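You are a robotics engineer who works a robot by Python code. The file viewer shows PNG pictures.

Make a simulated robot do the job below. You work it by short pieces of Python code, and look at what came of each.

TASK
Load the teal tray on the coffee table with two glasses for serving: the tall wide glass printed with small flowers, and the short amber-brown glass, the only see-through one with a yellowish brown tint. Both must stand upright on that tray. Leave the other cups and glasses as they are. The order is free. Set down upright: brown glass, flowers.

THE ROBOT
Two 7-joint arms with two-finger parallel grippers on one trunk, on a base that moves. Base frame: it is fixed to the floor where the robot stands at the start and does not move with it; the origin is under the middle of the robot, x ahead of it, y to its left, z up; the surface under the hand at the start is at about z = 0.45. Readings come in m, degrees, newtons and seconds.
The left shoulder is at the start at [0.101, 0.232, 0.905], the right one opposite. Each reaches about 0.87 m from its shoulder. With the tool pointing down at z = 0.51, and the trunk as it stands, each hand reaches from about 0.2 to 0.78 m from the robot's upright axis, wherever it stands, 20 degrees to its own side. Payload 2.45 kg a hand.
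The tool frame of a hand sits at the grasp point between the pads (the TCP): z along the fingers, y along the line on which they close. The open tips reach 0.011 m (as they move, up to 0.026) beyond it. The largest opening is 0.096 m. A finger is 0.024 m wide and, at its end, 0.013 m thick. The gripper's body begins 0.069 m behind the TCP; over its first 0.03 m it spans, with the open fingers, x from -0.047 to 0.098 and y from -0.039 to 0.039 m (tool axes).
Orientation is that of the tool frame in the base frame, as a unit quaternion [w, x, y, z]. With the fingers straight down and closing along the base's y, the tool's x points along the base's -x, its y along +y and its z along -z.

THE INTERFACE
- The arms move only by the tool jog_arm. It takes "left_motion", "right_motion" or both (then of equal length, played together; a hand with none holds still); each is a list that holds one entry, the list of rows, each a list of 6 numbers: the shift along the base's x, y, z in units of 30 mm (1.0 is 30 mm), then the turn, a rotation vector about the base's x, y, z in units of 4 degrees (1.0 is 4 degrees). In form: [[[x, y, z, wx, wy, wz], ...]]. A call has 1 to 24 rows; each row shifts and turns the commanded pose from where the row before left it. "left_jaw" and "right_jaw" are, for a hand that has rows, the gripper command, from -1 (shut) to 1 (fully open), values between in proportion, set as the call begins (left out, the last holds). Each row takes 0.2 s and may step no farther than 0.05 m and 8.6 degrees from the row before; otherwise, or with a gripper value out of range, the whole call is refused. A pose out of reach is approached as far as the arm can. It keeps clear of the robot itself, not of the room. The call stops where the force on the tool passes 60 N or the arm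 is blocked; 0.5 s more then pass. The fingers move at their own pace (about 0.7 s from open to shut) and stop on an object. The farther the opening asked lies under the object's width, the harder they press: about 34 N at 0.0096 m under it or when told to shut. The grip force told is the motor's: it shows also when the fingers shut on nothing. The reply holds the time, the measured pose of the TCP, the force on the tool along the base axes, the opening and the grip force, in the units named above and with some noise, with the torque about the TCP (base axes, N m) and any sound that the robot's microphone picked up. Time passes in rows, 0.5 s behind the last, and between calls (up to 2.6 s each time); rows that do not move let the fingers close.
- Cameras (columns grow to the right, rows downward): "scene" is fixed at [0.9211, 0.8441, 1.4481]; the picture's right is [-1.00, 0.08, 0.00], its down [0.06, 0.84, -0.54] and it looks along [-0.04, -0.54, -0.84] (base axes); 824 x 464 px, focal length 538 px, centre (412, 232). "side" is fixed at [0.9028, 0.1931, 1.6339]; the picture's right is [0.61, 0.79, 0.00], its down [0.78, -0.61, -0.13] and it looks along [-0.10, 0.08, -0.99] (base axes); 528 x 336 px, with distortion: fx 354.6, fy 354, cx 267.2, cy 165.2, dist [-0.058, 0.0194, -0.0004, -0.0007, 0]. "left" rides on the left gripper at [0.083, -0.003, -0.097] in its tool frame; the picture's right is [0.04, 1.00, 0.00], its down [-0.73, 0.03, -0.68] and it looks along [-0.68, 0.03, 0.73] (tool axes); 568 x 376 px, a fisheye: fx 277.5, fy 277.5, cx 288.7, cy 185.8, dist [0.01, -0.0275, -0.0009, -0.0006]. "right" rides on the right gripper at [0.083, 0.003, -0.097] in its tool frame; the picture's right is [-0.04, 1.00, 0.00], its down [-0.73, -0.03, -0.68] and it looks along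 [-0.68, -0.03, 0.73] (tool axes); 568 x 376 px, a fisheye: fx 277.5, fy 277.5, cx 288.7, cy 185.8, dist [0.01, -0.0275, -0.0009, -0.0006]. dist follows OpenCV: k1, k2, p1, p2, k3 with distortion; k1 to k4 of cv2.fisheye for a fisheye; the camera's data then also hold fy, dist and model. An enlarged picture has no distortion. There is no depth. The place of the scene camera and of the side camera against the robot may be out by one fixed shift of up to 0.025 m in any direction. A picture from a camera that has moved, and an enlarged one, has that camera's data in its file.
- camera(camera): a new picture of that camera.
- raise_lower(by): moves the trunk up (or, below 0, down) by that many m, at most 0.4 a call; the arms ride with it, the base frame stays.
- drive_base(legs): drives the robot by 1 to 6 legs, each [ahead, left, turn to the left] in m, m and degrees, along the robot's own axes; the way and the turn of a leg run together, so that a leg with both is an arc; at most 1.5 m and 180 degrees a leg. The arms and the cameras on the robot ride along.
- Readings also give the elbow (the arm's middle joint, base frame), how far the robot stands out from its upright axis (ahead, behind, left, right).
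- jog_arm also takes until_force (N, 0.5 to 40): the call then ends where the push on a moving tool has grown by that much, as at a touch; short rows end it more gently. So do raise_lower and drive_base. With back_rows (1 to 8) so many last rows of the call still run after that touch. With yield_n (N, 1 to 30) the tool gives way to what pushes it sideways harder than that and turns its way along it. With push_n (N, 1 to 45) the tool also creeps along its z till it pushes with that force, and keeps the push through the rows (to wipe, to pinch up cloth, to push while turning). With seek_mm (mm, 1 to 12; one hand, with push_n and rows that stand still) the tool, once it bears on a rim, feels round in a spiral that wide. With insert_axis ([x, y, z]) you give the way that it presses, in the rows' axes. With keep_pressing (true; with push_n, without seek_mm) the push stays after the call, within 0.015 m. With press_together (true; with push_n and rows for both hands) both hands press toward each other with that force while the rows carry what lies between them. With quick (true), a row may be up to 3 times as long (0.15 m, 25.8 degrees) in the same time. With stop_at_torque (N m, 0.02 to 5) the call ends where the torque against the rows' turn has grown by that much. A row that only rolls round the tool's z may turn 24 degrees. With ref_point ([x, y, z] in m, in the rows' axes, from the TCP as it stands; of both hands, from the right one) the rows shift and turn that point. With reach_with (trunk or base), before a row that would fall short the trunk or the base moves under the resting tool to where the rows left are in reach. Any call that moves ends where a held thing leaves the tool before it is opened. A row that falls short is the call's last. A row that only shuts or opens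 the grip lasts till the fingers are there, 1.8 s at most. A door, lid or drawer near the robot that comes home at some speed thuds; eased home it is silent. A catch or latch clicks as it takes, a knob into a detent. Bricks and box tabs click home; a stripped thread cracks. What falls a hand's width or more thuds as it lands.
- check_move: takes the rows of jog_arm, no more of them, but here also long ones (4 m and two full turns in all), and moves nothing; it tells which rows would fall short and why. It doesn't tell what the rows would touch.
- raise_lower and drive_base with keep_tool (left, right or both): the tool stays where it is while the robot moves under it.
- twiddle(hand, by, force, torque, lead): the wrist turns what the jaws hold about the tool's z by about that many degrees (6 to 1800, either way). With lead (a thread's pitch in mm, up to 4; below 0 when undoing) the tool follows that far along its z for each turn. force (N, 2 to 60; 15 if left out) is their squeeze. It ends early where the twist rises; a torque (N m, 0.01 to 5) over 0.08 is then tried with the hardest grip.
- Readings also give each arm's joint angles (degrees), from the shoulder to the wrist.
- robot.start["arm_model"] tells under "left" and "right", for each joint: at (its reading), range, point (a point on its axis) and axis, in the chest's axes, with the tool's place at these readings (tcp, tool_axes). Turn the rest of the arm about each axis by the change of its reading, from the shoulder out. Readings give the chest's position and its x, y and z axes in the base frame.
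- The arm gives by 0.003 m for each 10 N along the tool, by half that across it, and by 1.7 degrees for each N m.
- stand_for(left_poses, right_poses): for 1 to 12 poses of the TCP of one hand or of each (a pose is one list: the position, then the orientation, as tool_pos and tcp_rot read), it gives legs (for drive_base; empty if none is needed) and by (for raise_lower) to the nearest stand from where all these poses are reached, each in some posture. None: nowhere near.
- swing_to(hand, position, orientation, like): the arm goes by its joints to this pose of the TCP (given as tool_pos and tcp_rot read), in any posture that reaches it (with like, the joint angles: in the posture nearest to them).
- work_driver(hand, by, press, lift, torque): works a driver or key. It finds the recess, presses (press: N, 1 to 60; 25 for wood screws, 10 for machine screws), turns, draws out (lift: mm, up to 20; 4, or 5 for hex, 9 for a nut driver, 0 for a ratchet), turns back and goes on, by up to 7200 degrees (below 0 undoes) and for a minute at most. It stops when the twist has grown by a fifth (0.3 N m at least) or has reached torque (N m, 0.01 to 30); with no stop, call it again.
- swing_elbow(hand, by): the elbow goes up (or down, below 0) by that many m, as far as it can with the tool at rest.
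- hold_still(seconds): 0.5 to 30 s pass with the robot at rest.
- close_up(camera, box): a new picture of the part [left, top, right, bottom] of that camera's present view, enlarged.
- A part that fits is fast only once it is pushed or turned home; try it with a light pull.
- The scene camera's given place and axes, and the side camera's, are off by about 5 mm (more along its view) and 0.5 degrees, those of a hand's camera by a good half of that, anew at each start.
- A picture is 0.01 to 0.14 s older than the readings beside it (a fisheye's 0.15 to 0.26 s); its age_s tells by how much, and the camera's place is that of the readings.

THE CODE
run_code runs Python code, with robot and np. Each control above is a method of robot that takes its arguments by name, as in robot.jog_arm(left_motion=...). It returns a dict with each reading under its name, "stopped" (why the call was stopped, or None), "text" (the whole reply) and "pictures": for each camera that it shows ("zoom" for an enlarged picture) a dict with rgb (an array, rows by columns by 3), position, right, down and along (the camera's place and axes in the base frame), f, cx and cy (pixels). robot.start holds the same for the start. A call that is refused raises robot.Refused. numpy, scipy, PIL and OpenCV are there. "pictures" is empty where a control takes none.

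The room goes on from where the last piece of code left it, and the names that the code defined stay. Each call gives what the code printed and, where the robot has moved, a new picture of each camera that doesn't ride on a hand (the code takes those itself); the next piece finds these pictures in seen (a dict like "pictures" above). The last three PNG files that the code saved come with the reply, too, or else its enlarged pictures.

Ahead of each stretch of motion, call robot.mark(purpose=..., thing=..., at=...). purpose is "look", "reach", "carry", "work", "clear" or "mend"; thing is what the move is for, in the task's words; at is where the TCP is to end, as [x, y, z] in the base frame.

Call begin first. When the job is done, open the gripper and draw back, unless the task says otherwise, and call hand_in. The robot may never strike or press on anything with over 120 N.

Request:
begin()

```text
The code runs in /workdir/runs/start0.
t: 0.0
left_tool_pos: [0.5159, 0.3196, 0.7218]
left_tcp_rot: [0.0, 0.001, 1.0, 0.0]
left_wrist_force: [0.5, -0.3, -0.2]
left_moment: [-0.02, 0.01, 0.02]
left_finger_gap: 0.0961
left_gripper_force: 0.1
left_joint angles: [78.0, 55.4, -39.4, 112.4, 78.4, -115.3, 45.6]
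left_elbow: [0.2867, 0.5074, 0.8022]
right_tool_pos: [0.5135, -0.0856, 0.704]
right_tcp_rot: [-0.001, 0.001, 1.0, -0.001]
right_wrist_force: [0.1, 0.2, -0.4]
right_moment: [-0.04, 0.02, -0.03]
right_finger_gap: 0.0961
right_gripper_force: 0.0
right_joint angles: [88.7, 25.4, -58.3, 109.2, 73.7, -115.5, 73.7]
right_elbow: [0.3995, -0.3532, 0.7883]
trunk travel left (down, up): [-0.08, 0.487]
robot x, y, heading: [-0.0021, 0.0002, 0.1]
stands out: [0.57, 0.296, 0.587, 0.429]
chest position: [0.0891, 0.0, 0.9119]
chest axes: [[0.9158, -0.0006, -0.4016], [0.0, 1.0, -0.0015], [0.4016, 0.0013, 0.9158]]
at 0 s; pictures: scene, side
```

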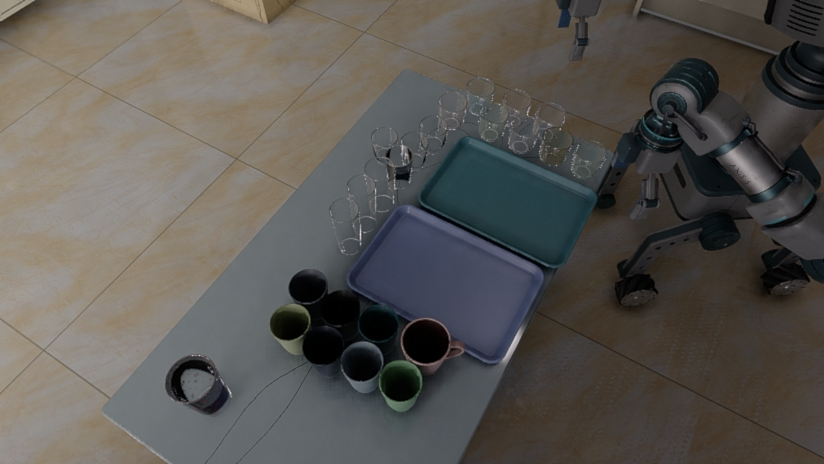

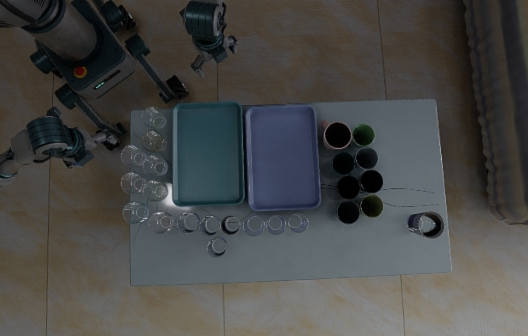

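```python
from PIL import Image
import cv2
def sv(p,name,g=1.0,sc=1):
    a=p['rgb'].astype(float)
    a=np.clip(255*((a/255)**0.75)*g,0,255).astype(np.uint8)
    im=Image.fromarray(a)
    if sc!=1: im=im.resize((int(im.width*sc),int(im.height*sc)),Image.LANCZOS)
    im.save(name)
print(robot.start.keys())
r=robot.close_up(camera='scene',box=[420,60,630,200]); z1=r['pictures']['zoom']; sv(z1,'a.png',1.2); print(z1['rgb'].shape,{k:v for k,v in z1.items() if k!='rgb'})
r=robot.close_up(camera='scene',box=[310,100,480,270]); z2=r['pictures']['zoom']; sv(z2,'b.png',1.2)
r=robot.close_up(camera='side',box=[110,95,250,245]); z3=r['pictures']['zoom']; sv(z3,'c.png',1.2)
```

```text
dict_keys(['stopped', 'text', 't', 'left_tool_pos', 'left_tcp_rot', 'left_wrist_force', 'left_moment', 'left_finger_gap', 'left_gripper_force', 'left_joint angles', 'left_elbow', 'right_tool_pos', 'right_tcp_rot', 'right_wrist_force', 'right_moment', 'right_finger_gap', 'right_gripper_force', 'right_joint angles', 'right_elbow', 'trunk travel left (down, up)', 'robot x, y, heading', 'stands out', 'chest position', 'chest axes', 'pictures', 'arm_model'])
(464, 824, 3) {'position': array([0.9211, 0.8441, 1.4481]), 'right': array([-0.997 ,  0.0771,  0.    ]), 'down': array([ 0.0648,  0.8389, -0.5405]), 'along': array([-0.0416, -0.5389, -0.8414]), 'f': 1784.7, 'cx': 37.5, 'cy': 570.1, 'age_s': 0.019}
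at 0 s; pictures: a.png, b.png, c.png
```

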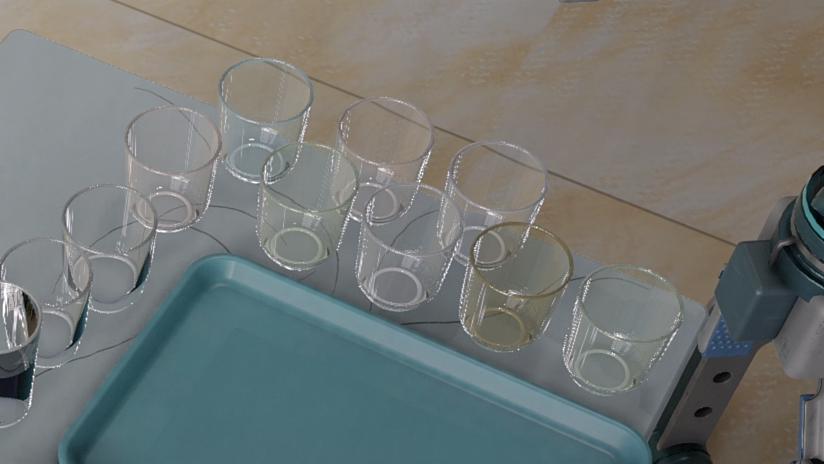

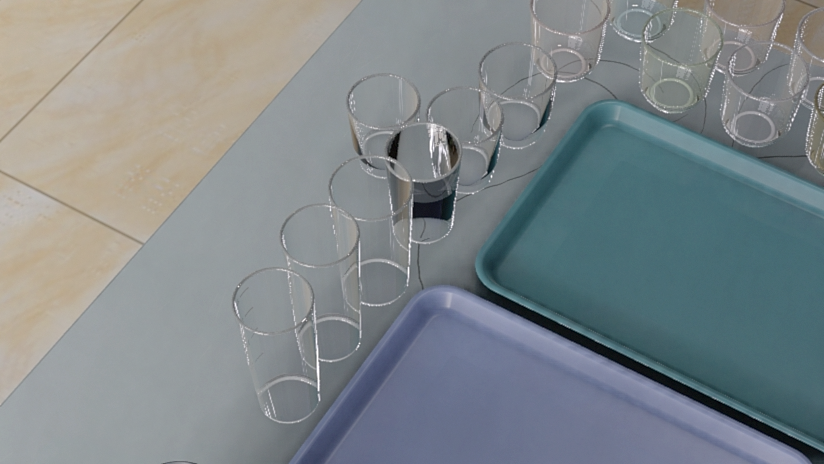

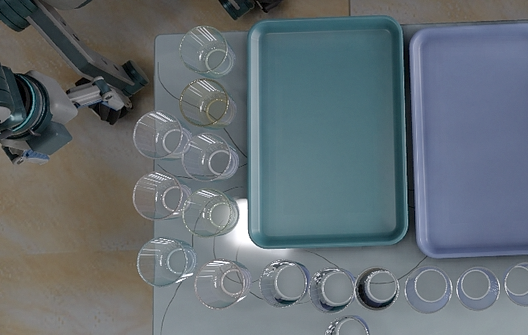

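```python
r=robot.close_up(camera='scene',box=[140,340,260,430]); z4=r['pictures']['zoom']; sv(z4,'a.png',1.3)
r=robot.close_up(camera='scene',box=[255,255,480,425]); z5=r['pictures']['zoom']; sv(z5,'b.png',1.4)
r=robot.close_up(camera='side',box=[385,195,470,255]); z6=r['pictures']['zoom']; sv(z6,'c.png',1.4,1.5)
```

```text
at 0 s; pictures: a.png, b.png, c.png
```

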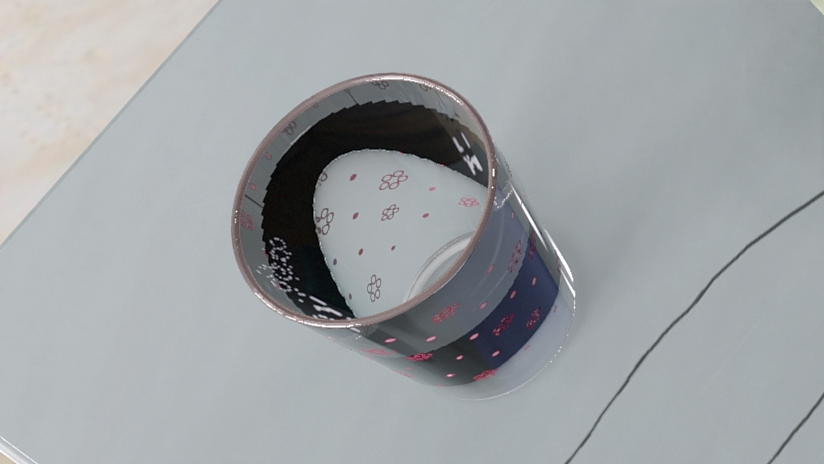

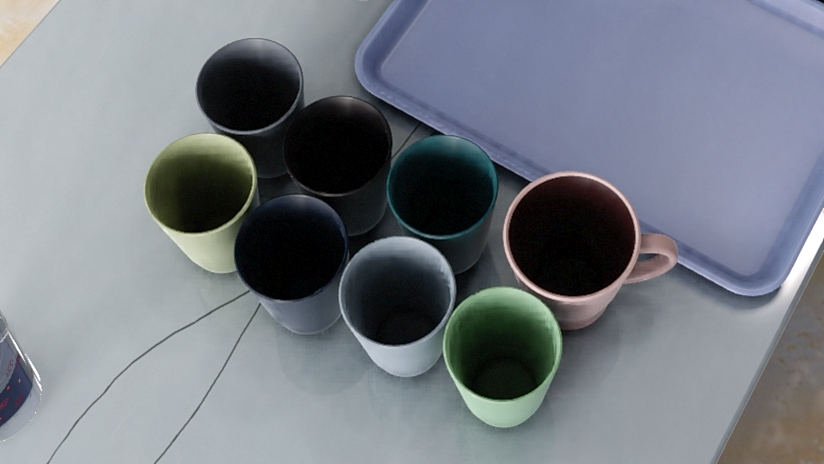

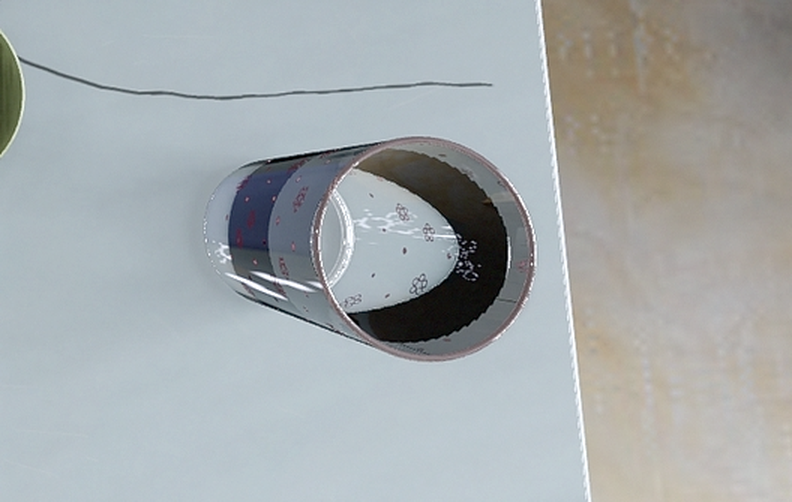

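```python
r=robot.close_up(camera='scene',box=[500,105,620,185]); z7=r['pictures']['zoom']; sv(z7,'a.png',1.2)
r=robot.close_up(camera='scene',box=[350,115,460,195]); z8=r['pictures']['zoom']; sv(z8,'b.png',1.3)
r=robot.close_up(camera='side',box=[115,110,195,175]); z9=r['pictures']['zoom']; sv(z9,'c.png',1.3,2)
for z in (z4,z6,z7,z9): print({k:v for k,v in z.items() if k!='rgb'},z['rgb'].shape)
S0=robot.start['pictures']
print({k:v for k,v in S0['side'].items() if k!='rgb'})
print(robot.start['arm_model'])
```

```text
{'position': array([0.9211, 0.8441, 1.4481]), 'right': array([-0.997 ,  0.0771,  0.    ]), 'down': array([ 0.0648,  0.8389, -0.5405]), 'along': array([-0.0416, -0.5389, -0.8414]), 'f': 2776.2, 'cx': 1505.0, 'cy': -556.8, 'age_s': 0.019} (464, 824, 3)
{'position': array([0.9028, 0.1931, 1.6339]), 'right': array([0.6119, 0.7909, 0.    ]), 'down': array([ 0.7846, -0.607 , -0.1265]), 'along': array([-0.1001,  0.0774, -0.992 ]), 'f': 1918.5, 'cx': -618.1, 'cy': -162.8, 'age_s': 0.025} (335, 528, 3)
{'position': array([0.9211, 0.8441, 1.4481]), 'right': array([-0.997 ,  0.0771,  0.    ]), 'down': array([ 0.0648,  0.8389, -0.5405]), 'along': array([-0.0416, -0.5389, -0.8414]), 'f': 3123.3, 'cx': -446.4, 'cy': 736.6, 'age_s': 0.019} (464, 824, 3)
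{'position': array([0.9028, 0.1931, 1.6339]), 'right': array([0.6119, 0.7909, 0.    ]), 'down': array([ 0.7846, -0.607 , -0.1265]), 'along': array([-0.1001,  0.0774, -0.992 ]), 'f': 1805.1, 'cx': 839.6, 'cy': 284.1, 'age_s': 0.025} (335, 528, 3)
{'position': array([0.9028, 0.1931, 1.6339]), 'right': array([0.6119, 0.7909, 0.    ]), 'down': array([ 0.7846, -0.607 , -0.1265]), 'along': array([-0.1001,  0.0774, -0.992 ]), 'f': 354.6, 'cx': 267.2, 'cy': 165.2, 'fy': 354.0, 'dist': array([-0.058 ,  0.0194, -0.0004, -0.0007,  0.    ]), 'model': 'radial', 'age_s': 0.025}
{'left': {'at': [78.05, 55.35, -39.36, 112.36, 78.36, -115.29, 45.6], 'range': [[-66.0, 170.0], [-23.0, 147.0], [-147.0, 147.0], [2.0, 144.0], [-164.0, 164.0], [-115.0, 115.0], [-172.0, 172.0]], 'point': [[0.0139, 0.1601, -0.0004], [0.0139, 0.2311, -0.0003], [0.0712, 0.3158, -0.0119], [0.2251, 0.5026, -0.0193], [0.2895, 0.456, 0.0506], [0.3767, 0.3166, 0.1898], [0.3991, 0.3167, 0.1395]], 'axis': [[0.0006, -1.0, -0.0013], [0.2009, -0.0012, 0.9796], [-0.5564, -0.8232, 0.1131], [0.4959, -0.4383, -0.7496], [-0.4049, 0.647, -0.6461], [-0.6523, -0.6996, -0.2918], [-0.4064, -0.0022, 0.9137]], 'slides': [False, False, False, False, False, False, False], 'tcp': [0.4607, 0.3171, 0.001], 'tool_axes': [[-0.9137, 0.0001, -0.4064], [-0.0008, 1.0, 0.002], [0.4064, 0.0022, -0.9137]]}, 'right': {'at': [88.7, 25.43, -58.26, 109.15, 73.66, -115.48, 73.7], 'range': [[-66.0, 170.0], [-23.0, 147.0], [-147.0, 147.0], [2.0, 144.0], [-164.0, 164.0], [-115.0, 115.0], [-172.0, 172.0]], 'point': [[0.0141, -0.1627, -0.0008], [0.0141, -0.2337, -0.0009], [0.1071, -0.2779, -0.0025], [0.3355, -0.3575, 0.0097], [0.3709, -0.2744, 0.0649], [0.383, -0.0879, 0.172], [0.4054, -0.0878, 0.1217]], 'axis': [[0.0006, -1.0, -0.0013], [-0.0163, 0.0013, -0.9999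], [0.9033, -0.4288, -0.0153], [-0.2117, -0.4763, 0.8534], [0.0563, 0.8658, 0.4972], [0.8768, -0.2811, 0.3902], [0.4069, 0.0013, -0.9135]], 'slides': [False, False, False, False, False, False, False], 'tcp': [0.4671, -0.0877, -0.0167], 'tool_axes': [[-0.9135, 0.0004, -0.4069], [-0.0001, 1.0, 0.0013], [0.4069, 0.0013, -0.9135]]}}
at 0 s; pictures: a.png, b.png, c.png
```

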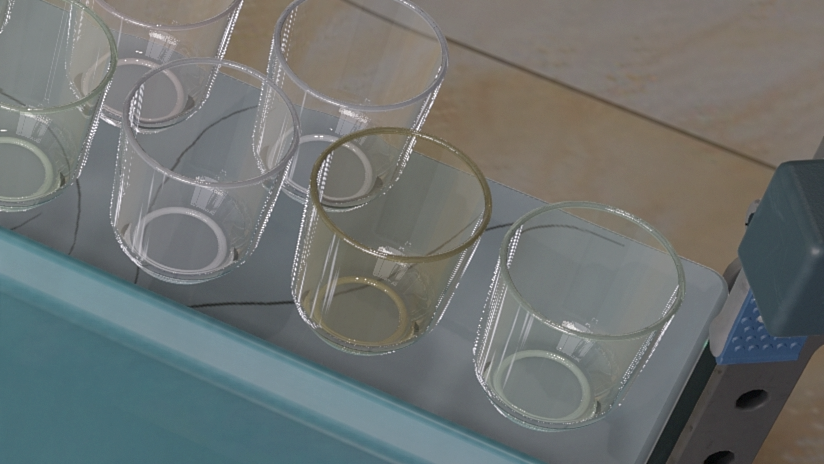

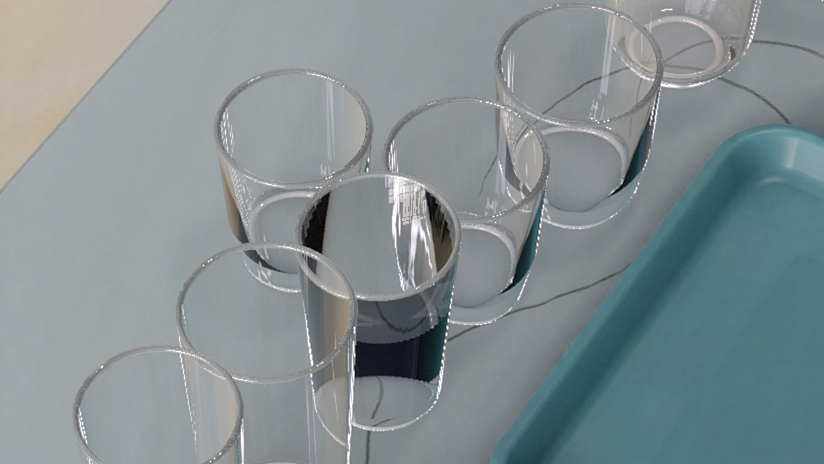

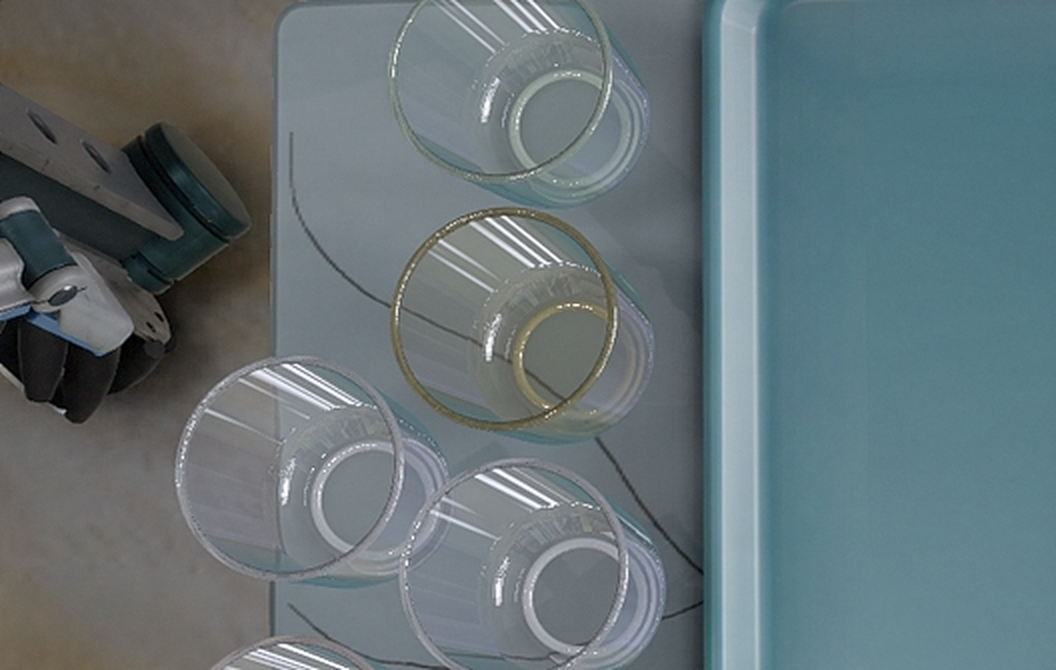

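```python
from scipy.optimize import least_squares
from scipy.spatial.transform import Rotation as Rot
np.set_printoptions(precision=4,suppress=True,linewidth=150)
def ray(p,u,v):
    m=p.get('model')
    if m is None:
        x=(u-p['cx'])/p['f']; y=(v-p['cy'])/p['f']
    else:
        K=np.array([[p['f'],0,p['cx']],[0,p['fy'],p['cy']],[0,0,1.]])
        pt=np.array([[[u,v]]],float)
        if m=='radial': x,y=cv2.undistortPoints(pt,K,np.array(p['dist']))[0,0]
        else: x,y=cv2.fisheye.undistortPoints(pt,K,np.array(p['dist']))[0,0]
    d=x*np.array(p['right'])+y*np.array(p['down'])+np.array(p['along'])
    return np.array(p['position']),d/np.linalg.norm(d)
def onz(p,u,v,z):
    o,d=ray(p,u,v); return o+d*(z-o[2])/d[2]
def tri(*obs):
    A=np.zeros((3,3));b=np.zeros(3);R=[]
    for p,u,v in obs:
        o,d=ray(p,u,v);M=np.eye(3)-np.outer(d,d);A+=M;b+=M@o;R.append((o,M))
    x=np.linalg.solve(A,b); return x,[round(np.linalg.norm(M@(x-o)),4) for o,M in R]
def proj(p,X):
    X=np.atleast_2d(X)-np.array(p['position'])
    c=np.stack([X@np.array(p['right']),X@np.array(p['down']),X@np.array(p['along'])],1)
    m=p.get('model')
    if m is None: return np.stack([c[:,0]/c[:,2]*p['f']+p['cx'],c[:,1]/c[:,2]*p['f']+p['cy']],1)
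    K=np.array([[p['f'],0,p['cx']],[0,p['fy'],p['cy']],[0,0,1.]])
    if m=='radial': return cv2.projectPoints(c,np.zeros(3),np.zeros(3),K,np.array(p['dist']))[0][:,0]
    return cv2.fisheye.projectPoints(c[:,None],np.zeros(3),np.zeros(3),K,np.array(p['dist']))[0][:,0]
def circ(p,pts,z,s=1):
    P=np.array([onz(p,u/s,v/s,z)[:2] for u,v in pts])
    r=least_squares(lambda q:np.linalg.norm(P-q[:2],axis=1)-q[2],[*P.mean(0),.04])
    return r.x,np.std(r.fun)
amb_s=[(310,184),(388,127),(493,204),(412,263),(330,146),(460,148),(470,246),(340,238)]
amb_t=[(391,322),(507,207),(619,317),(502,431),(424,242),(586,242),(584,399),(423,398)]
fl_s=[(232,228),(386,73),(496,172),(338,328),(290,112),(470,105),(445,280),(258,296)]
fl_t=[(311,238),(416,136),(537,260),(432,362)]
for z in (.52,.53,.54,.55): print('amb',z,circ(z7,amb_s,z),circ(z9,amb_t,z,2))
for z in (.56,.58,.59,.6,.62): print('fl',z,circ(z4,fl_s,z),circ(z6,fl_t,z,1.5))
print('amb base',tri((z7,360,312),(z9,577/2,362/2)))
print('green base',tri((z7,542,387),(z9,573/2,130/2)))
print('green rim',tri((z7,592,271),(z9,501/2,70/2)))
print('lil rim',tri((z7,211,123),(z9,514/2,571/2)))
print('lil2 rim',tri((z7,361,45),(z9,290/2,468/2)))
sc,sd=S0['scene'],S0['side']
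print('table corners',tri((sc,405,68),(sd,130,286)),tri((sc,101,412),(sd,452,271)))
for uv in [(131,110),(130,286),(452,271),(436,98)]: print(onz(sd,*uv,.45))
print('tray')
for uv in [(248,20),(403,14),(409,244),(247,249)]: print(onz(z3,*uv,.47))
```

```text
amb 0.52 (array([0.5193, 0.0199, 0.0361]), np.float64(0.0002521486617191177)) (array([0.5026, 0.0368, 0.0357]), np.float64(0.0004651573370219194))
amb 0.53 (array([0.5237, 0.0287, 0.0357]), np.float64(0.000249431835281046)) (array([0.5061, 0.0382, 0.0353]), np.float64(0.0004609814025841776))
amb 0.54 (array([0.528 , 0.0376, 0.0353]), np.float64(0.00024671500884293495)) (array([0.5097, 0.0396, 0.035 ]), np.float64(0.00045680546814641585))
amb 0.55 (array([0.5323, 0.0465, 0.0349]), np.float64(0.0002439981824048175)) (array([0.5133, 0.041 , 0.0347]), np.float64(0.0004526295337086551))
fl 0.56 (array([1.2677, 0.536 , 0.0417]), np.float64(0.0001436166264432513)) (array([1.2434, 0.5584, 0.0413]), np.float64(0.0002547018285757489))
fl 0.58 (array([1.2599, 0.5429, 0.0407]), np.float64(0.0001403823819563561)) (array([1.2371, 0.5516, 0.0405]), np.float64(0.0002499583360983837))
fl 0.59 (array([1.256 , 0.5464, 0.0403]), np.float64(0.00013876525971283425)) (array([1.2339, 0.5482, 0.0401]), np.float64(0.0002475865898597155))
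fl 0.6 (array([1.2521, 0.5498, 0.0398]), np.float64(0.00013714813746939917)) (array([1.2307, 0.5448, 0.0398]), np.float64(0.0002452148436209956))
fl 0.62 (array([1.2443, 0.5568, 0.0388]), np.float64(0.00013391389298238082)) (array([1.2244, 0.538 , 0.039 ]), np.float64(0.00024047135114351115))
amb base (array([0.5216, 0.0404, 0.4749]), [np.float64(0.0088), np.float64(0.0088)])
green base (array([0.4575, 0.0842, 0.4747]), [np.float64(0.0085), np.float64(0.0085)])
green rim (array([0.4565, 0.0841, 0.5445]), [np.float64(0.0091), np.float64(0.0091)])
lil rim (array([ 0.5863, -0.0031,  0.5439]), [np.float64(0.0094), np.float64(0.0094)])
lil2 rim (array([ 0.5194, -0.0382,  0.5466]), [np.float64(0.0091), np.float64(0.0091)])
table corners (array([ 0.8387, -0.3035,  0.4724]), [np.float64(0.0126), np.float64(0.0126)]) (array([1.4438, 0.5519, 0.4629]), [np.float64(0.0117), np.float64(0.0117)])
[0.3419 0.0305 0.45  ]
[ 0.8245 -0.3133  0.45  ]
[1.4369 0.5527 0.45  ]
[0.9573 0.8986 0.45  ]
tray
[0.4203 0.1578 0.47  ]
[0.5587 0.3522 0.47  ]
[0.8445 0.1463 0.47  ]
[ 0.7034 -0.048   0.47  ]
at 0 s; pictures: none, as the robot has not moved
```

```python
L0=robot.camera(camera='left')['pictures']['left']; R0=robot.camera(camera='right')['pictures']['right']
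sv(L0,'a.png',1.1,2); sv(R0,'b.png',1.1,2)
print({k:v for k,v in L0.items() if k!='rgb'});print({k:v for k,v in R0.items() if k!='rgb'})
sv(sd,'c.png',1.3,2.5)
```

```text
{'position': array([0.4332, 0.3166, 0.8194]), 'right': array([-0.0397,  0.9992, -0.0003]), 'down': array([0.7352, 0.0293, 0.6772]), 'along': array([ 0.6767,  0.0266, -0.7358]), 'f': 277.5, 'cx': 288.7, 'cy': 185.8, 'fy': 277.5, 'dist': array([ 0.01  , -0.0275, -0.0009, -0.0006]), 'model': 'fisheye', 'age_s': 0.196}
{'position': array([ 0.4333, -0.081 ,  0.8012]), 'right': array([ 0.0412,  0.9992, -0.0002]), 'down': array([ 0.7333, -0.0301,  0.6793]), 'along': array([ 0.6787, -0.0281, -0.734 ]), 'f': 277.5, 'cx': 288.7, 'cy': 185.8, 'fy': 277.5, 'dist': array([ 0.01  , -0.0275, -0.0009, -0.0006]), 'model': 'fisheye', 'age_s': 0.193}
at 0 s; pictures: a.png, b.png, c.png
```

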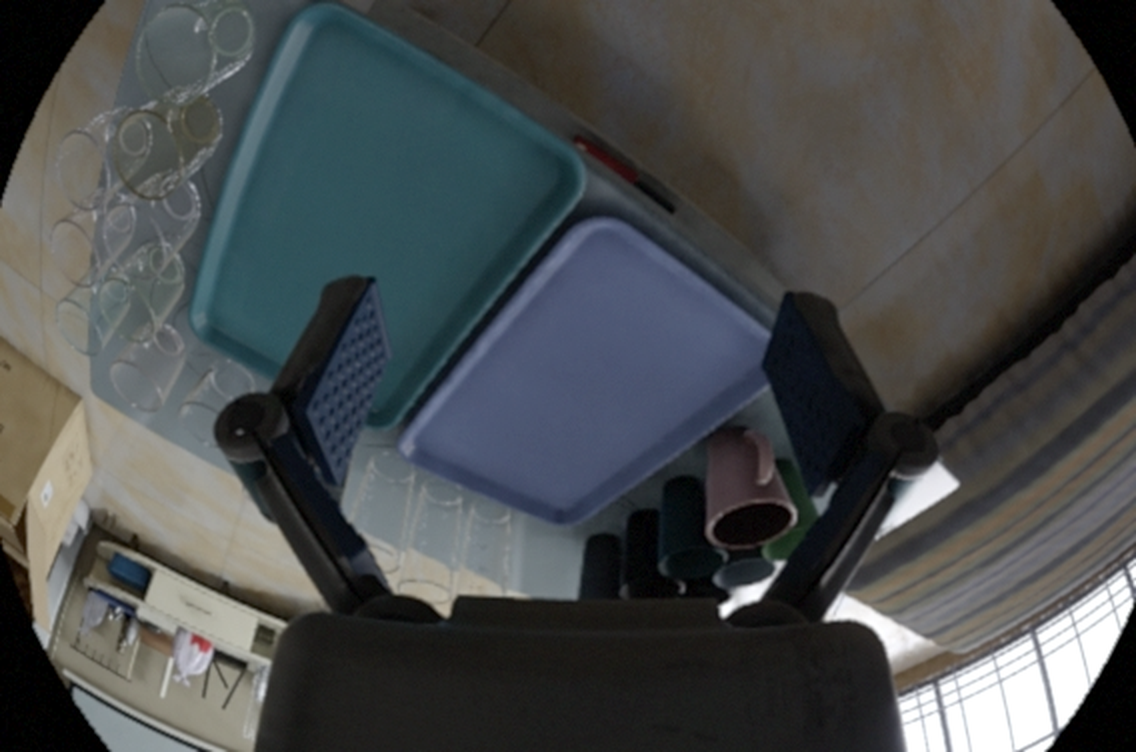

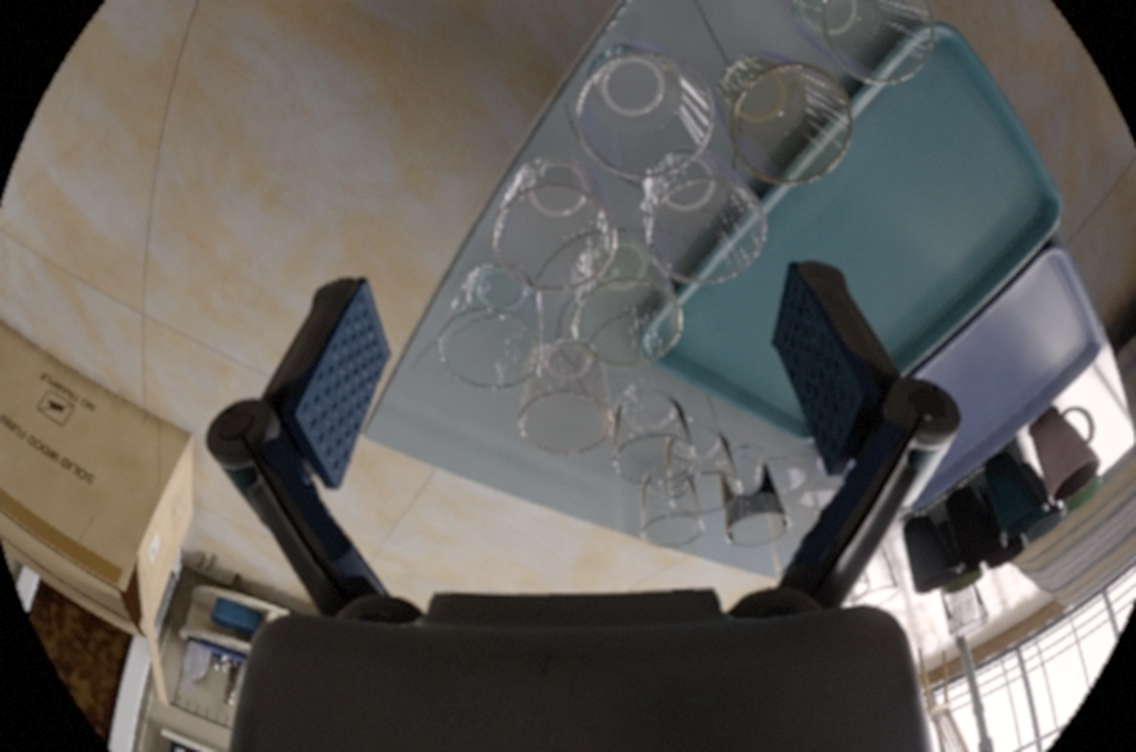

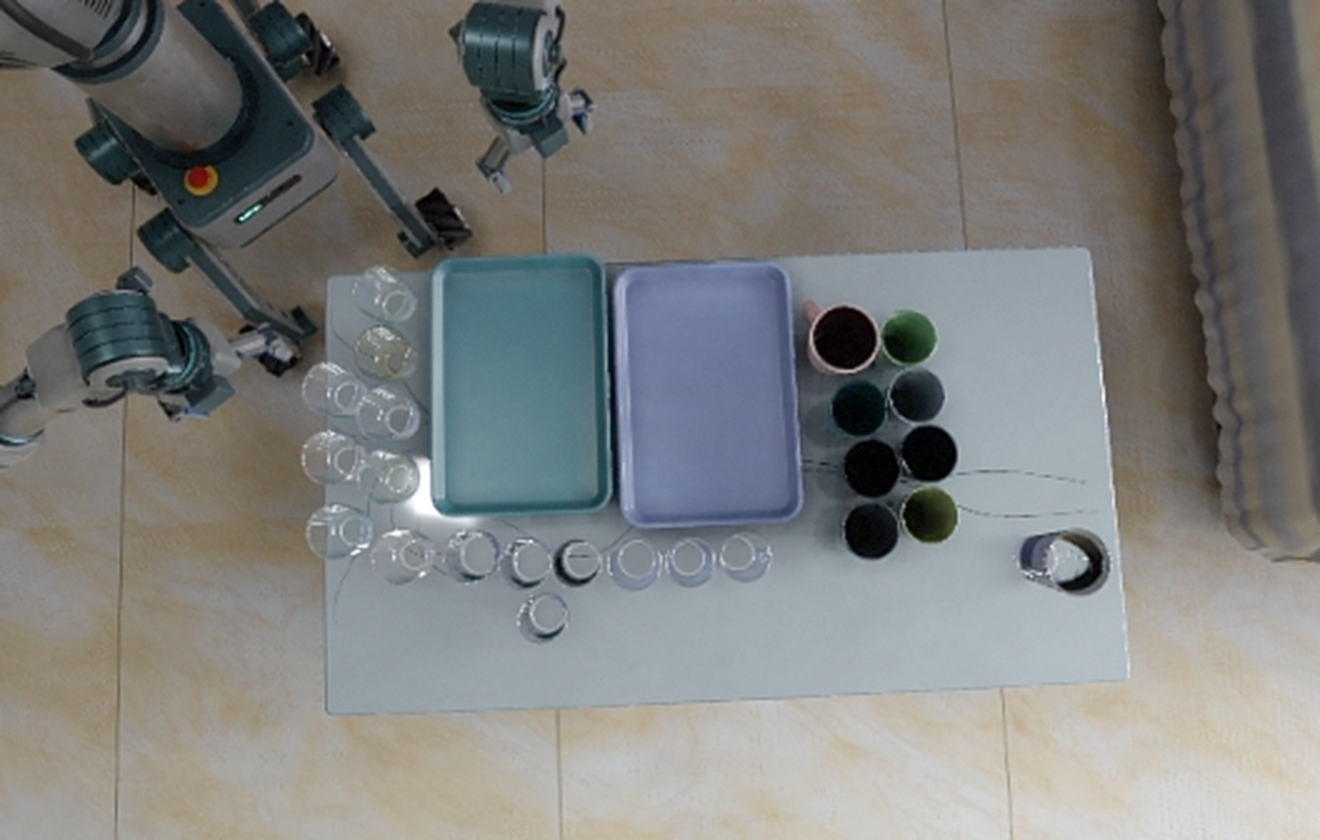

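```python
zr=robot.close_up(camera='right',box=[270,0,490,150])['pictures']['zoom']; sv(zr,'a.png',1.3,2)
zl=robot.close_up(camera='left',box=[10,0,200,130])['pictures']['zoom']; sv(zl,'b.png',1.3,2)
zr2=robot.close_up(camera='right',box=[430,240,530,330])['pictures']['zoom']; sv(zr2,'c.png',1.0,2)
for z in (zr,zl,zr2): print({k:v for k,v in z.items() if k!='rgb'},z['rgb'].shape)
```

```text
{'position': array([ 0.4333, -0.081 ,  0.8012]), 'right': array([ 0.0412,  0.9992, -0.0002]), 'down': array([ 0.7333, -0.0301,  0.6793]), 'along': array([ 0.6787, -0.0281, -0.734 ]), 'f': 457.3, 'cx': 36.4, 'cy': 558.8, 'age_s': 0.193} (568, 568, 3)
{'position': array([0.4332, 0.3166, 0.8194]), 'right': array([-0.0397,  0.9992, -0.0003]), 'down': array([0.7352, 0.0293, 0.6772]), 'along': array([ 0.6767,  0.0266, -0.7358]), 'f': 293.8, 'cx': 629.8, 'cy': 629.8, 'age_s': 0.196} (568, 568, 3)
{'position': array([ 0.4333, -0.081 ,  0.8012]), 'right': array([ 0.0412,  0.9992, -0.0002]), 'down': array([ 0.7333, -0.0301,  0.6793]), 'along': array([ 0.6787, -0.0281, -0.734 ]), 'f': 641.7, 'cx': -363.6, 'cy': -64.2, 'age_s': 0.193} (568, 568, 3)
at 0 s; pictures: a.png, b.png, c.png
```

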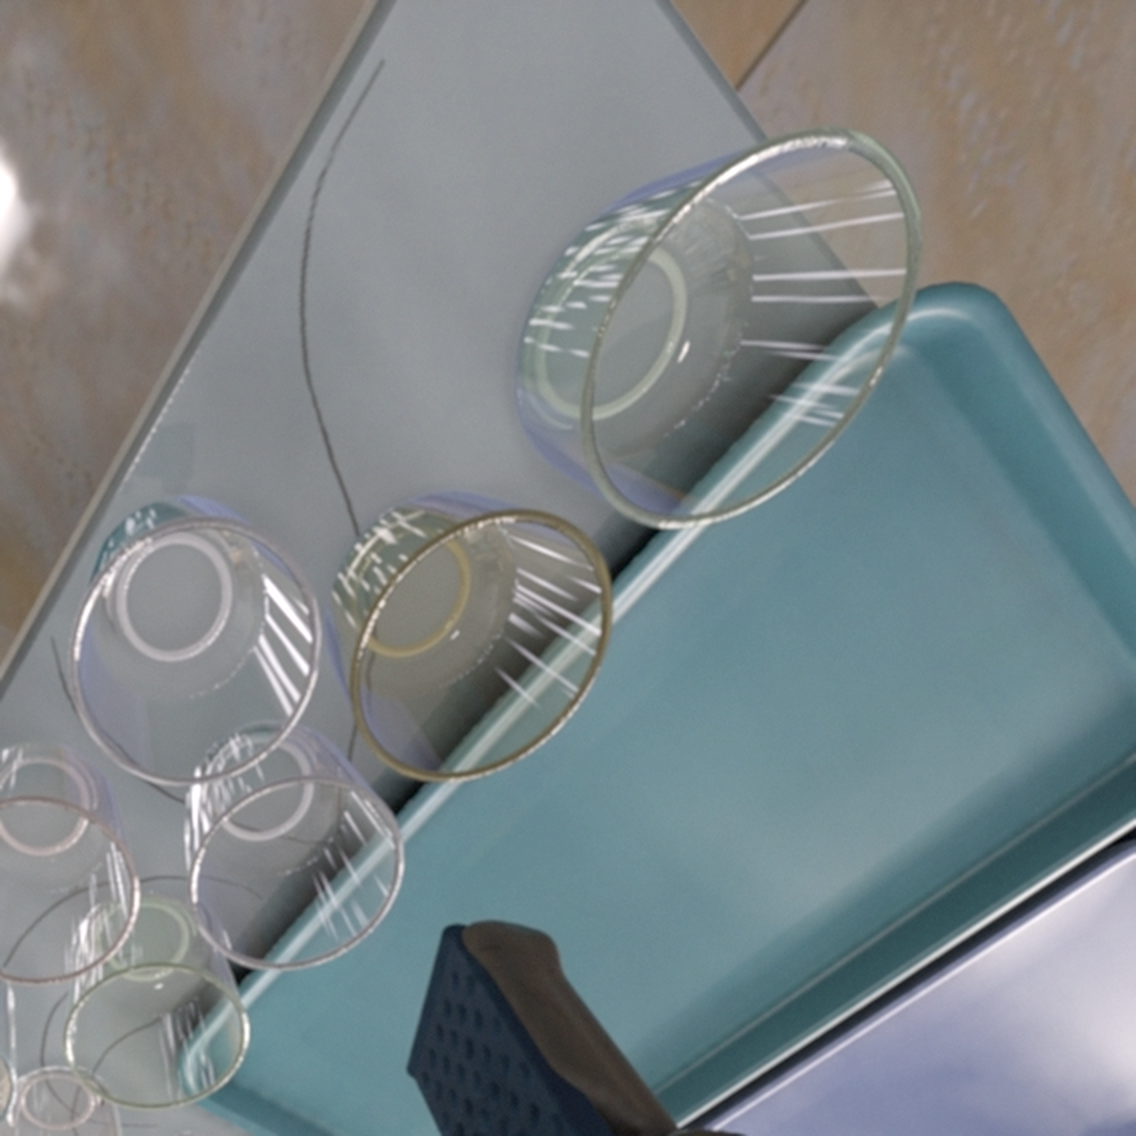

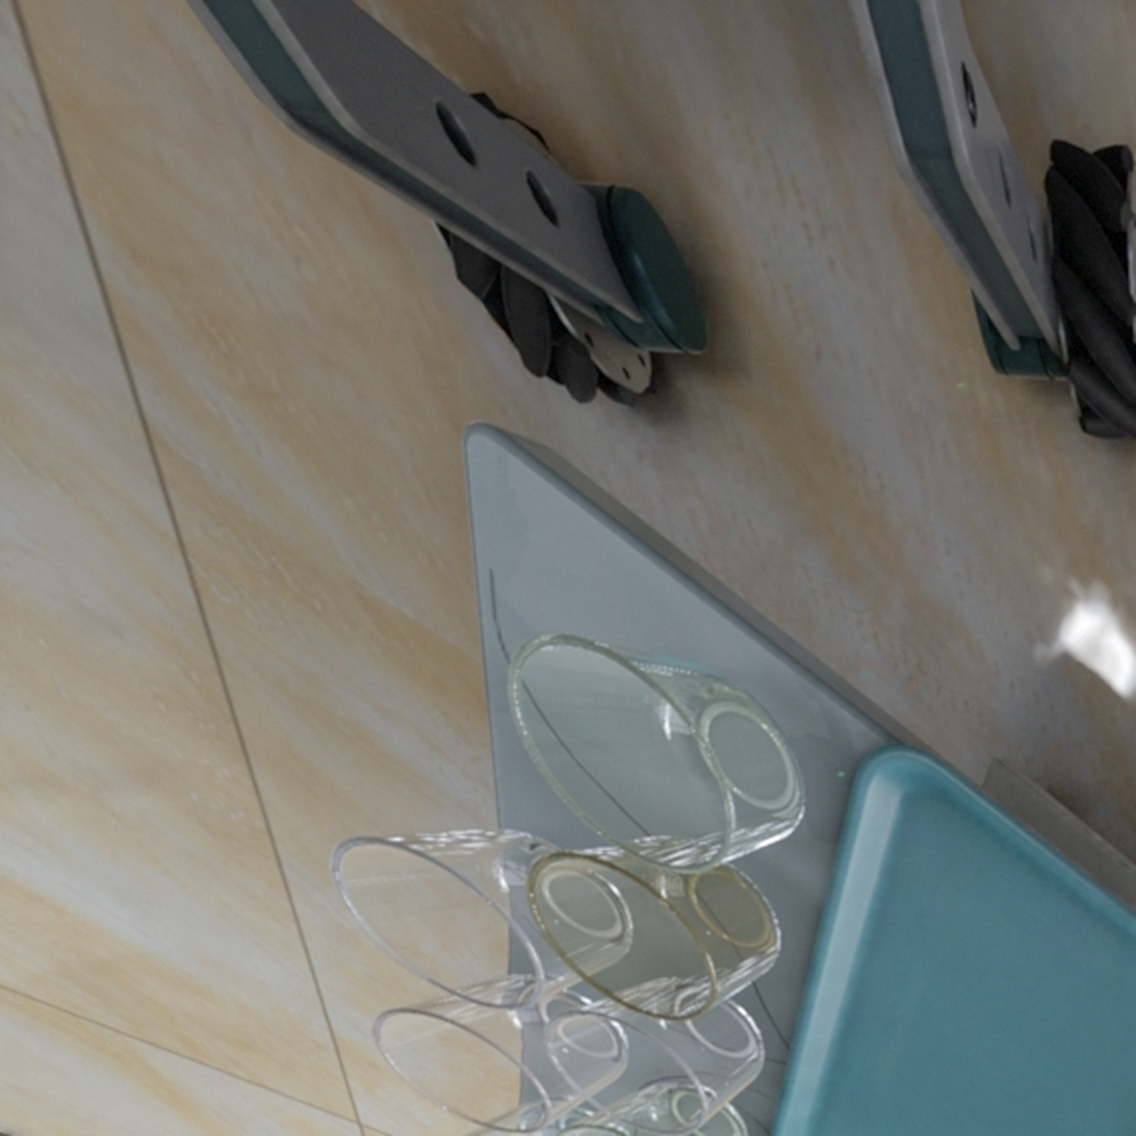

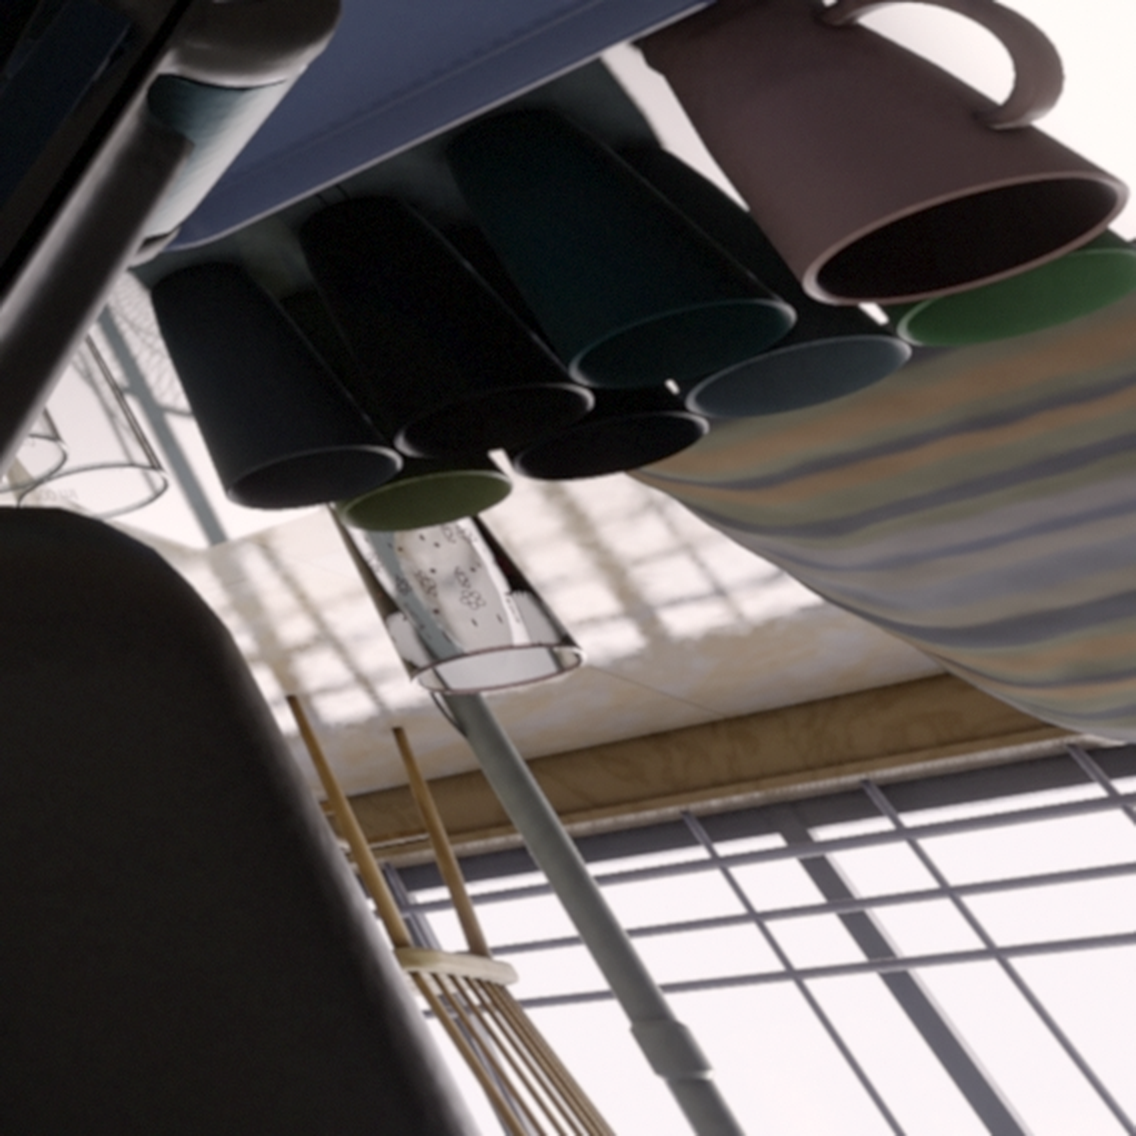

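```python
# rim mid-line points (pixels in shown images), scale
def o(p,cam,pts,s): return (p,cam,[((u+.5)/s-.5,(v+.5)/s-.5) for u,v in pts])
C={
'amb':[o(z7,'sc',[(313,184),(388,130),(490,204),(412,260),(333,148),(458,150),(468,244),(342,236)],1),
       o(z9,'sd',[(395,322),(507,211),(615,317),(502,427),(427,245),(583,245),(581,396),(426,395)],2),
       o(zr,'R',[(355,690),(520,514),(609,610),(445,778),(400,573),(565,715)],2),
       o(zl,'L',[(532,885),(562,853),(717,985),(680,1018),(660,897),(580,973)],2)],
'grn':[o(z7,'sc',[(503,255),(575,204),(682,288),(605,337)],1),
       o(z9,'sd',[(392,72),(499,178),(610,65),(425,148),(577,146)],2),
       o(zr,'R',[(587,420),(830,133),(916,240),(672,523),(680,215),(830,440)],2),
       o(zl,'L',[(513,685),(556,637),(730,820),(690,870)],2)],
'lil':[o(z7,'sc',[(126,115),(205,61),(297,130),(220,185)],1),
       o(z9,'sd',[(403,572),(517,462),(626,568)],2),
       o(zr,'R',[(194,890),(315,779),(401,852),(280,967)],2)],
'lil2':[o(z7,'sc',[(277,35),(368,108),(446,52)],1),
       o(z9,'sd',[(179,472),(293,359),(401,466),(287,578)],2),
       o(zr,'R',[(75,665),(205,522),(319,635),(185,782)],2),
       o(zl,'L',[(335,868),(368,840),(545,980),(510,1006)],2)],
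'fl':[o(z4,'sc',[(236,228),(386,77),(492,172),(338,324),(292,115),(467,107),(443,277),(261,293)],1),
      o(z6,'sd',[(314,238),(416,139),(534,260),(432,359)],1.5),
      o(zr2,'R',[(413,680),(582,657),(495,650),(495,689)],2)],
'mug':[o(z5,'sc',[(507,232),(570,175),(637,238),(574,299)],1),
       o(sd,'sd',[(810,339),(843,306),(877,339),(843,373)],2.5),
       o(zr2,'R',[(810,280),(1122,195),(960,194),(970,285)],2)],
}
Pn={'vein':[o(z9,'sd',[(291,131)],2),o(zr,'R',[(383,61)],2),o(zl,'L',[(492,570)],2),o(z7,'sc',[(624,242)],1)],
'gb':[o(z7,'sc',[(542,387)],1),o(z9,'sd',[(573,130)],2),o(zl,'L',[(746,757)],2),o(zr,'R',[(609,335)],2)],
'l2b':[o(z9,'sd',[(372,503)],2),o(zl,'L',[(582,902)],2),o(zr,'R',[(173,598)],2),o(z7,'sc',[(326,169)],1)],
'c1':[o(sc,'sc',[(405,69)],1),o(sd,'sd',[(327,713)],2.5),o(R0,'R',[(366,436)],2)],
'c2':[o(sc,'sc',[(102,412)],1),o(sd,'sd',[(1129,677)],2.5),o(zr2,'R',[(200,550)],2)],
}
init={'amb':[.52,.04,.54,.035],'grn':[.455,.085,.54,.035],'lil':[.586,0,.54,.035],'lil2':[.52,-.04,.54,.035],'fl':[1.24,.55,.59,.04],'mug':[.8,.52,.56,.04]}
pin={'vein':[.42,0,.45],'gb':[.455,.085,.46],'l2b':[.52,-.04,.46],'c1':[.83,-.3,.45],'c2':[1.44,.55,.45]}
cams=['sc','sd','L','R']
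def adj(p,e):
    q=dict(p);Rm=Rot.from_rotvec(e[3:]).as_matrix()
    q['position']=np.array(p['position'])+e[:3]
    for k in('right','down','along'): q[k]=Rm@np.array(p[k])
    return q
def unpack(x):
    E={c:x[6*i:6*i+6] for i,c in enumerate(cams)};k=24;cc={};pp={}
    for n in C: cc[n]=x[k:k+4];k+=4
    for n in Pn: pp[n]=x[k:k+3];k+=3
    return E,cc,pp
def res(x):
    E,cc,pp=unpack(x);r=[]
    for c in cams:
        r+=list(E[c][:3]/(.015 if c in('sc','sd') else .0025))+list(E[c][3:]/np.radians(.5 if c in('sc','sd') else .3))
    for n in C:
        for p,c,pts in C[n]:
            q=adj(p,E[c])
            for u,v in pts:
                X=onz(q,u,v,cc[n][2]); r.append((np.linalg.norm(X[:2]-cc[n][:2])-cc[n][3])/(.003 if p is zr2 or p is sd else .0007))
    for n in Pn:
        for p,c,pts in Pn[n]:
            oo,d=ray(adj(p,E[c]),*pts[0]);w=pp[n]-oo;r+=list((w-d*(w@d))/(.003 if n[0]=='c' else .001))
    r+=[(pp['c1'][2]-pp['vein'][2])/.002,(pp['c2'][2]-pp['vein'][2])/.002]
    return np.array(r)
x0=np.concatenate([np.zeros(24)]+[init[n] for n in C]+[pin[n] for n in Pn])
s=least_squares(res,x0,loss='soft_l1');E,cc,pp=unpack(s.x)
print(E,cc,pp,np.std(s.fun),sep='\n')
sdA=adj(sd,E['sd']);scA=adj(sc,E['sc'])
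for uv in [(131,110),(130,286),(452,271),(436,98)]: print(onz(sdA,*uv,pp['vein'][2]))
print('tray')
for uv in [(248,20),(403,14),(409,244),(247,249)]: print(onz(adj(z3,E['sd']),*uv,.47))
print('sofa')
for uv in [(1160,0),(1195,300),(1225,530),(1260,560)]: print(onz(sdA,uv[0]/2.5,uv[1]/2.5,0),onz(sdA,uv[0]/2.5,uv[1]/2.5,0.15),onz(sdA,uv[0]/2.5,uv[1]/2.5,0.4))
print('wheels')
for uv in [(470,235),(410,255),(315,330),(275,372),(335,65)]: print(onz(sdA,uv[0]/2.5,uv[1]/2.5,0.05))
```

```text
{'sc': array([-0.0063, -0.0046, -0.0143, -0.0017,  0.001 , -0.0012]), 'sd': array([ 0.0048, -0.007 , -0.004 , -0.0008, -0.0065,  0.0041]), 'L': array([-0.0011,  0.0007,  0.0007, -0.0029,  0.0003, -0.0028]), 'R': array([ 0.0011, -0.0004, -0.0002, -0.0014,  0.0008, -0.    ])}
{'amb': array([0.5185, 0.0288, 0.5238, 0.0341]), 'grn': array([0.454 , 0.0731, 0.5242, 0.0339]), 'lil': array([ 0.5852, -0.0141,  0.5245,  0.0338]), 'lil2': array([ 0.5166, -0.0508,  0.5239,  0.0341]), 'fl': array([1.2452, 0.5428, 0.5842, 0.0388]), 'mug': array([0.8632, 0.499 , 0.5551, 0.041 ])}
{'vein': array([ 0.3985, -0.0021,  0.4506]), 'gb': array([0.4544, 0.0726, 0.4526]), 'l2b': array([ 0.5172, -0.0512,  0.4527]), 'c1': array([ 0.8395, -0.3162,  0.4504]), 'c2': array([1.446 , 0.5453, 0.451 ])}
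0.48255276456467033
[0.3589 0.0213 0.4506]
[ 0.8394 -0.3196  0.4506]
[1.4472 0.5464 0.4506]
[0.9667 0.8879 0.4506]
tray
[0.4357 0.1481 0.47  ]
[0.5722 0.342  0.47  ]
[0.8572 0.1383 0.47  ]
[ 0.7176 -0.0557  0.47  ]
sofa
[0.6905 1.6157 0.    ] [0.7105 1.4842 0.15  ] [0.7438 1.2649 0.4   ]
[1.1967 1.25   0.    ] [1.1701 1.1521 0.15  ] [1.1258 0.9889 0.4   ]
[1.5617 1.0029 0.    ] [1.5015 0.9277 0.15  ] [1.4012 0.8024 0.4   ]
[1.6454 1.0195 0.    ] [1.5775 0.9428 0.15  ] [1.4643 0.8149 0.4   ]
wheels
[0.2723 0.219  0.05  ]
[0.2353 0.1087 0.05  ]
[ 0.2438 -0.1119  0.05  ]
[ 0.263  -0.2148  0.05  ]
[-0.1622  0.2108  0.05  ]
at 0 s; pictures: none, as the robot has not moved
```

```python
T0=np.array([.359,.021]);U=np.array([np.cos(np.radians(55)),np.sin(np.radians(55))]);V=np.array([U[1],-U[0]])
def uv2(u,v): return T0+u*U+v*V
def touv(p): d=np.array(p[:2])-T0; return np.array([d@U,d@V])
def q2R(q): return Rot.from_quat([q[1],q[2],q[3],q[0]])
def R2q(R): q=R.as_quat(); return [q[3],q[0],q[1],q[2]]
DOWN=q2R([0,0,1,0])
def ori(yaw,tilt=0): return Rot.from_euler('z',yaw,degrees=True)*Rot.from_euler('y',-tilt,degrees=True)*DOWN
def rows_of(poses):
    return [[*map(float,(np.array(b[0])-np.array(a[0]))/.03),*map(float,np.degrees((b[1]*a[1].inv()).as_rotvec())/4)] for a,b in zip(poses[:-1],poses[1:])]
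st=robot.start
def cur(h='right'): return (np.array(st[h+'_tool_pos']),q2R(st[h+'_tcp_rot']))
A=cc['amb'][:2]; PA=uv2(.222,.115); print(PA)
seq=[cur(),([*A,.57],ori(-62)),([*A,.502],ori(-62)),([*A,.585],ori(-62)),([*PA,.57],ori(-35)),([*PA,.503],ori(-35)),([*PA,.69],ori(-35))]
print(robot.check_move(right_motion=[rows_of(seq)])['text'])
F=cc['fl'][:2]; print(touv(F))
for h,ru,rv,tilt in [(30,.71,-.39,0),(25,.64,-.405,15),(20,.66,-.41,20)]:
    B=uv2(ru,rv);Rz=Rot.from_euler('z',-h,degrees=True)
    f=Rz.apply([*(F-B),0])[:2];p=Rz.apply([*(uv2(.29,.23)-B),0])[:2]
    sh=np.array([.101,-.232]);af=np.degrees(np.arctan2(*(f-sh)[::-1]));ap=np.degrees(np.arctan2(*(p-sh)[::-1]))
    print(h,B,f,p,np.linalg.norm(f-sh),np.linalg.norm(p-sh),af,ap)
    s2=[cur(),([*PA,.69],ori(-35)),([*f,.65],ori(af,tilt)),([*f,.55],ori(af,tilt)),([*f,.71],ori(af,tilt)),([*p,.71],ori(ap,tilt)),([*p,.553],ori(ap,tilt))]
    print(robot.check_move(right_motion=[rows_of(s2)])['text'])
# floor mosaic
xs=np.arange(2.0,-1.0,-.006);ys=np.arange(2.2,-1.2,-.006)
G=np.array([[x,y,0] for x in xs for y in ys]);ims=[]
for p in (sdA,scA,L0):
    uv=proj(p,G).reshape(len(xs),len(ys),2).astype(np.float32)
    d=G-p['position'];ok=((d@p['along'])/np.linalg.norm(d,axis=1)>.45).reshape(len(xs),len(ys))
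    im=cv2.remap(p['rgb'],uv[...,0],uv[...,1],cv2.INTER_LINEAR);im[~ok]=0
    for B,h in [((0,0),0),(uv2(.64,-.405),25)]:
        P=Rot.from_euler('z',h,degrees=True).apply([[.3,.25,0],[.3,-.25,0],[-.3,-.25,0],[-.3,.25,0],[.29,.587,0],[.57,.32,0]])[:,:2]+B
        cv2.polylines(im,[np.int32(np.c_[(2.2-P[:,1])/.006,(2-P[:,0])/.006])],True,(255,0,0),1)
    ims.append(im)
sv({'rgb':np.hstack(ims)},'a.png',1.2)
z=robot.close_up(camera='scene',box=[440,130,824,464])['pictures']['zoom']; sv(z,'b.png',1.4,1.5)
z=robot.close_up(camera='left',box=[170,0,420,170])['pictures']['zoom']; zl3=z; sv(z,'c.png',1.4,1.5)
```

```text
[0.5805 0.1369]
every row is in reach
[0.9358 0.4266]
30 [0.4468 0.8263] [ 0.5497 -0.6447] [-0.1186 -0.7394] 0.6096381377660021 0.5529023155396017 -42.60365767570451 -113.40473794694975
every row is in reach
25 [0.3943 0.7776] [ 0.6719 -0.5723] [ 0.0144 -0.7249] 0.6646677745253592 0.5004770435060063 -30.79649008819672 -99.96535572220718
every row is in reach
20 [0.4017 0.7968] [ 0.7058 -0.5271] [ 0.064  -0.7365] 0.6729229317282693 0.5058354163499126 -26.013183544096098 -94.19441932512956
every row is in reach
at 0 s; pictures: scene, side, a.png, b.png, c.png
```

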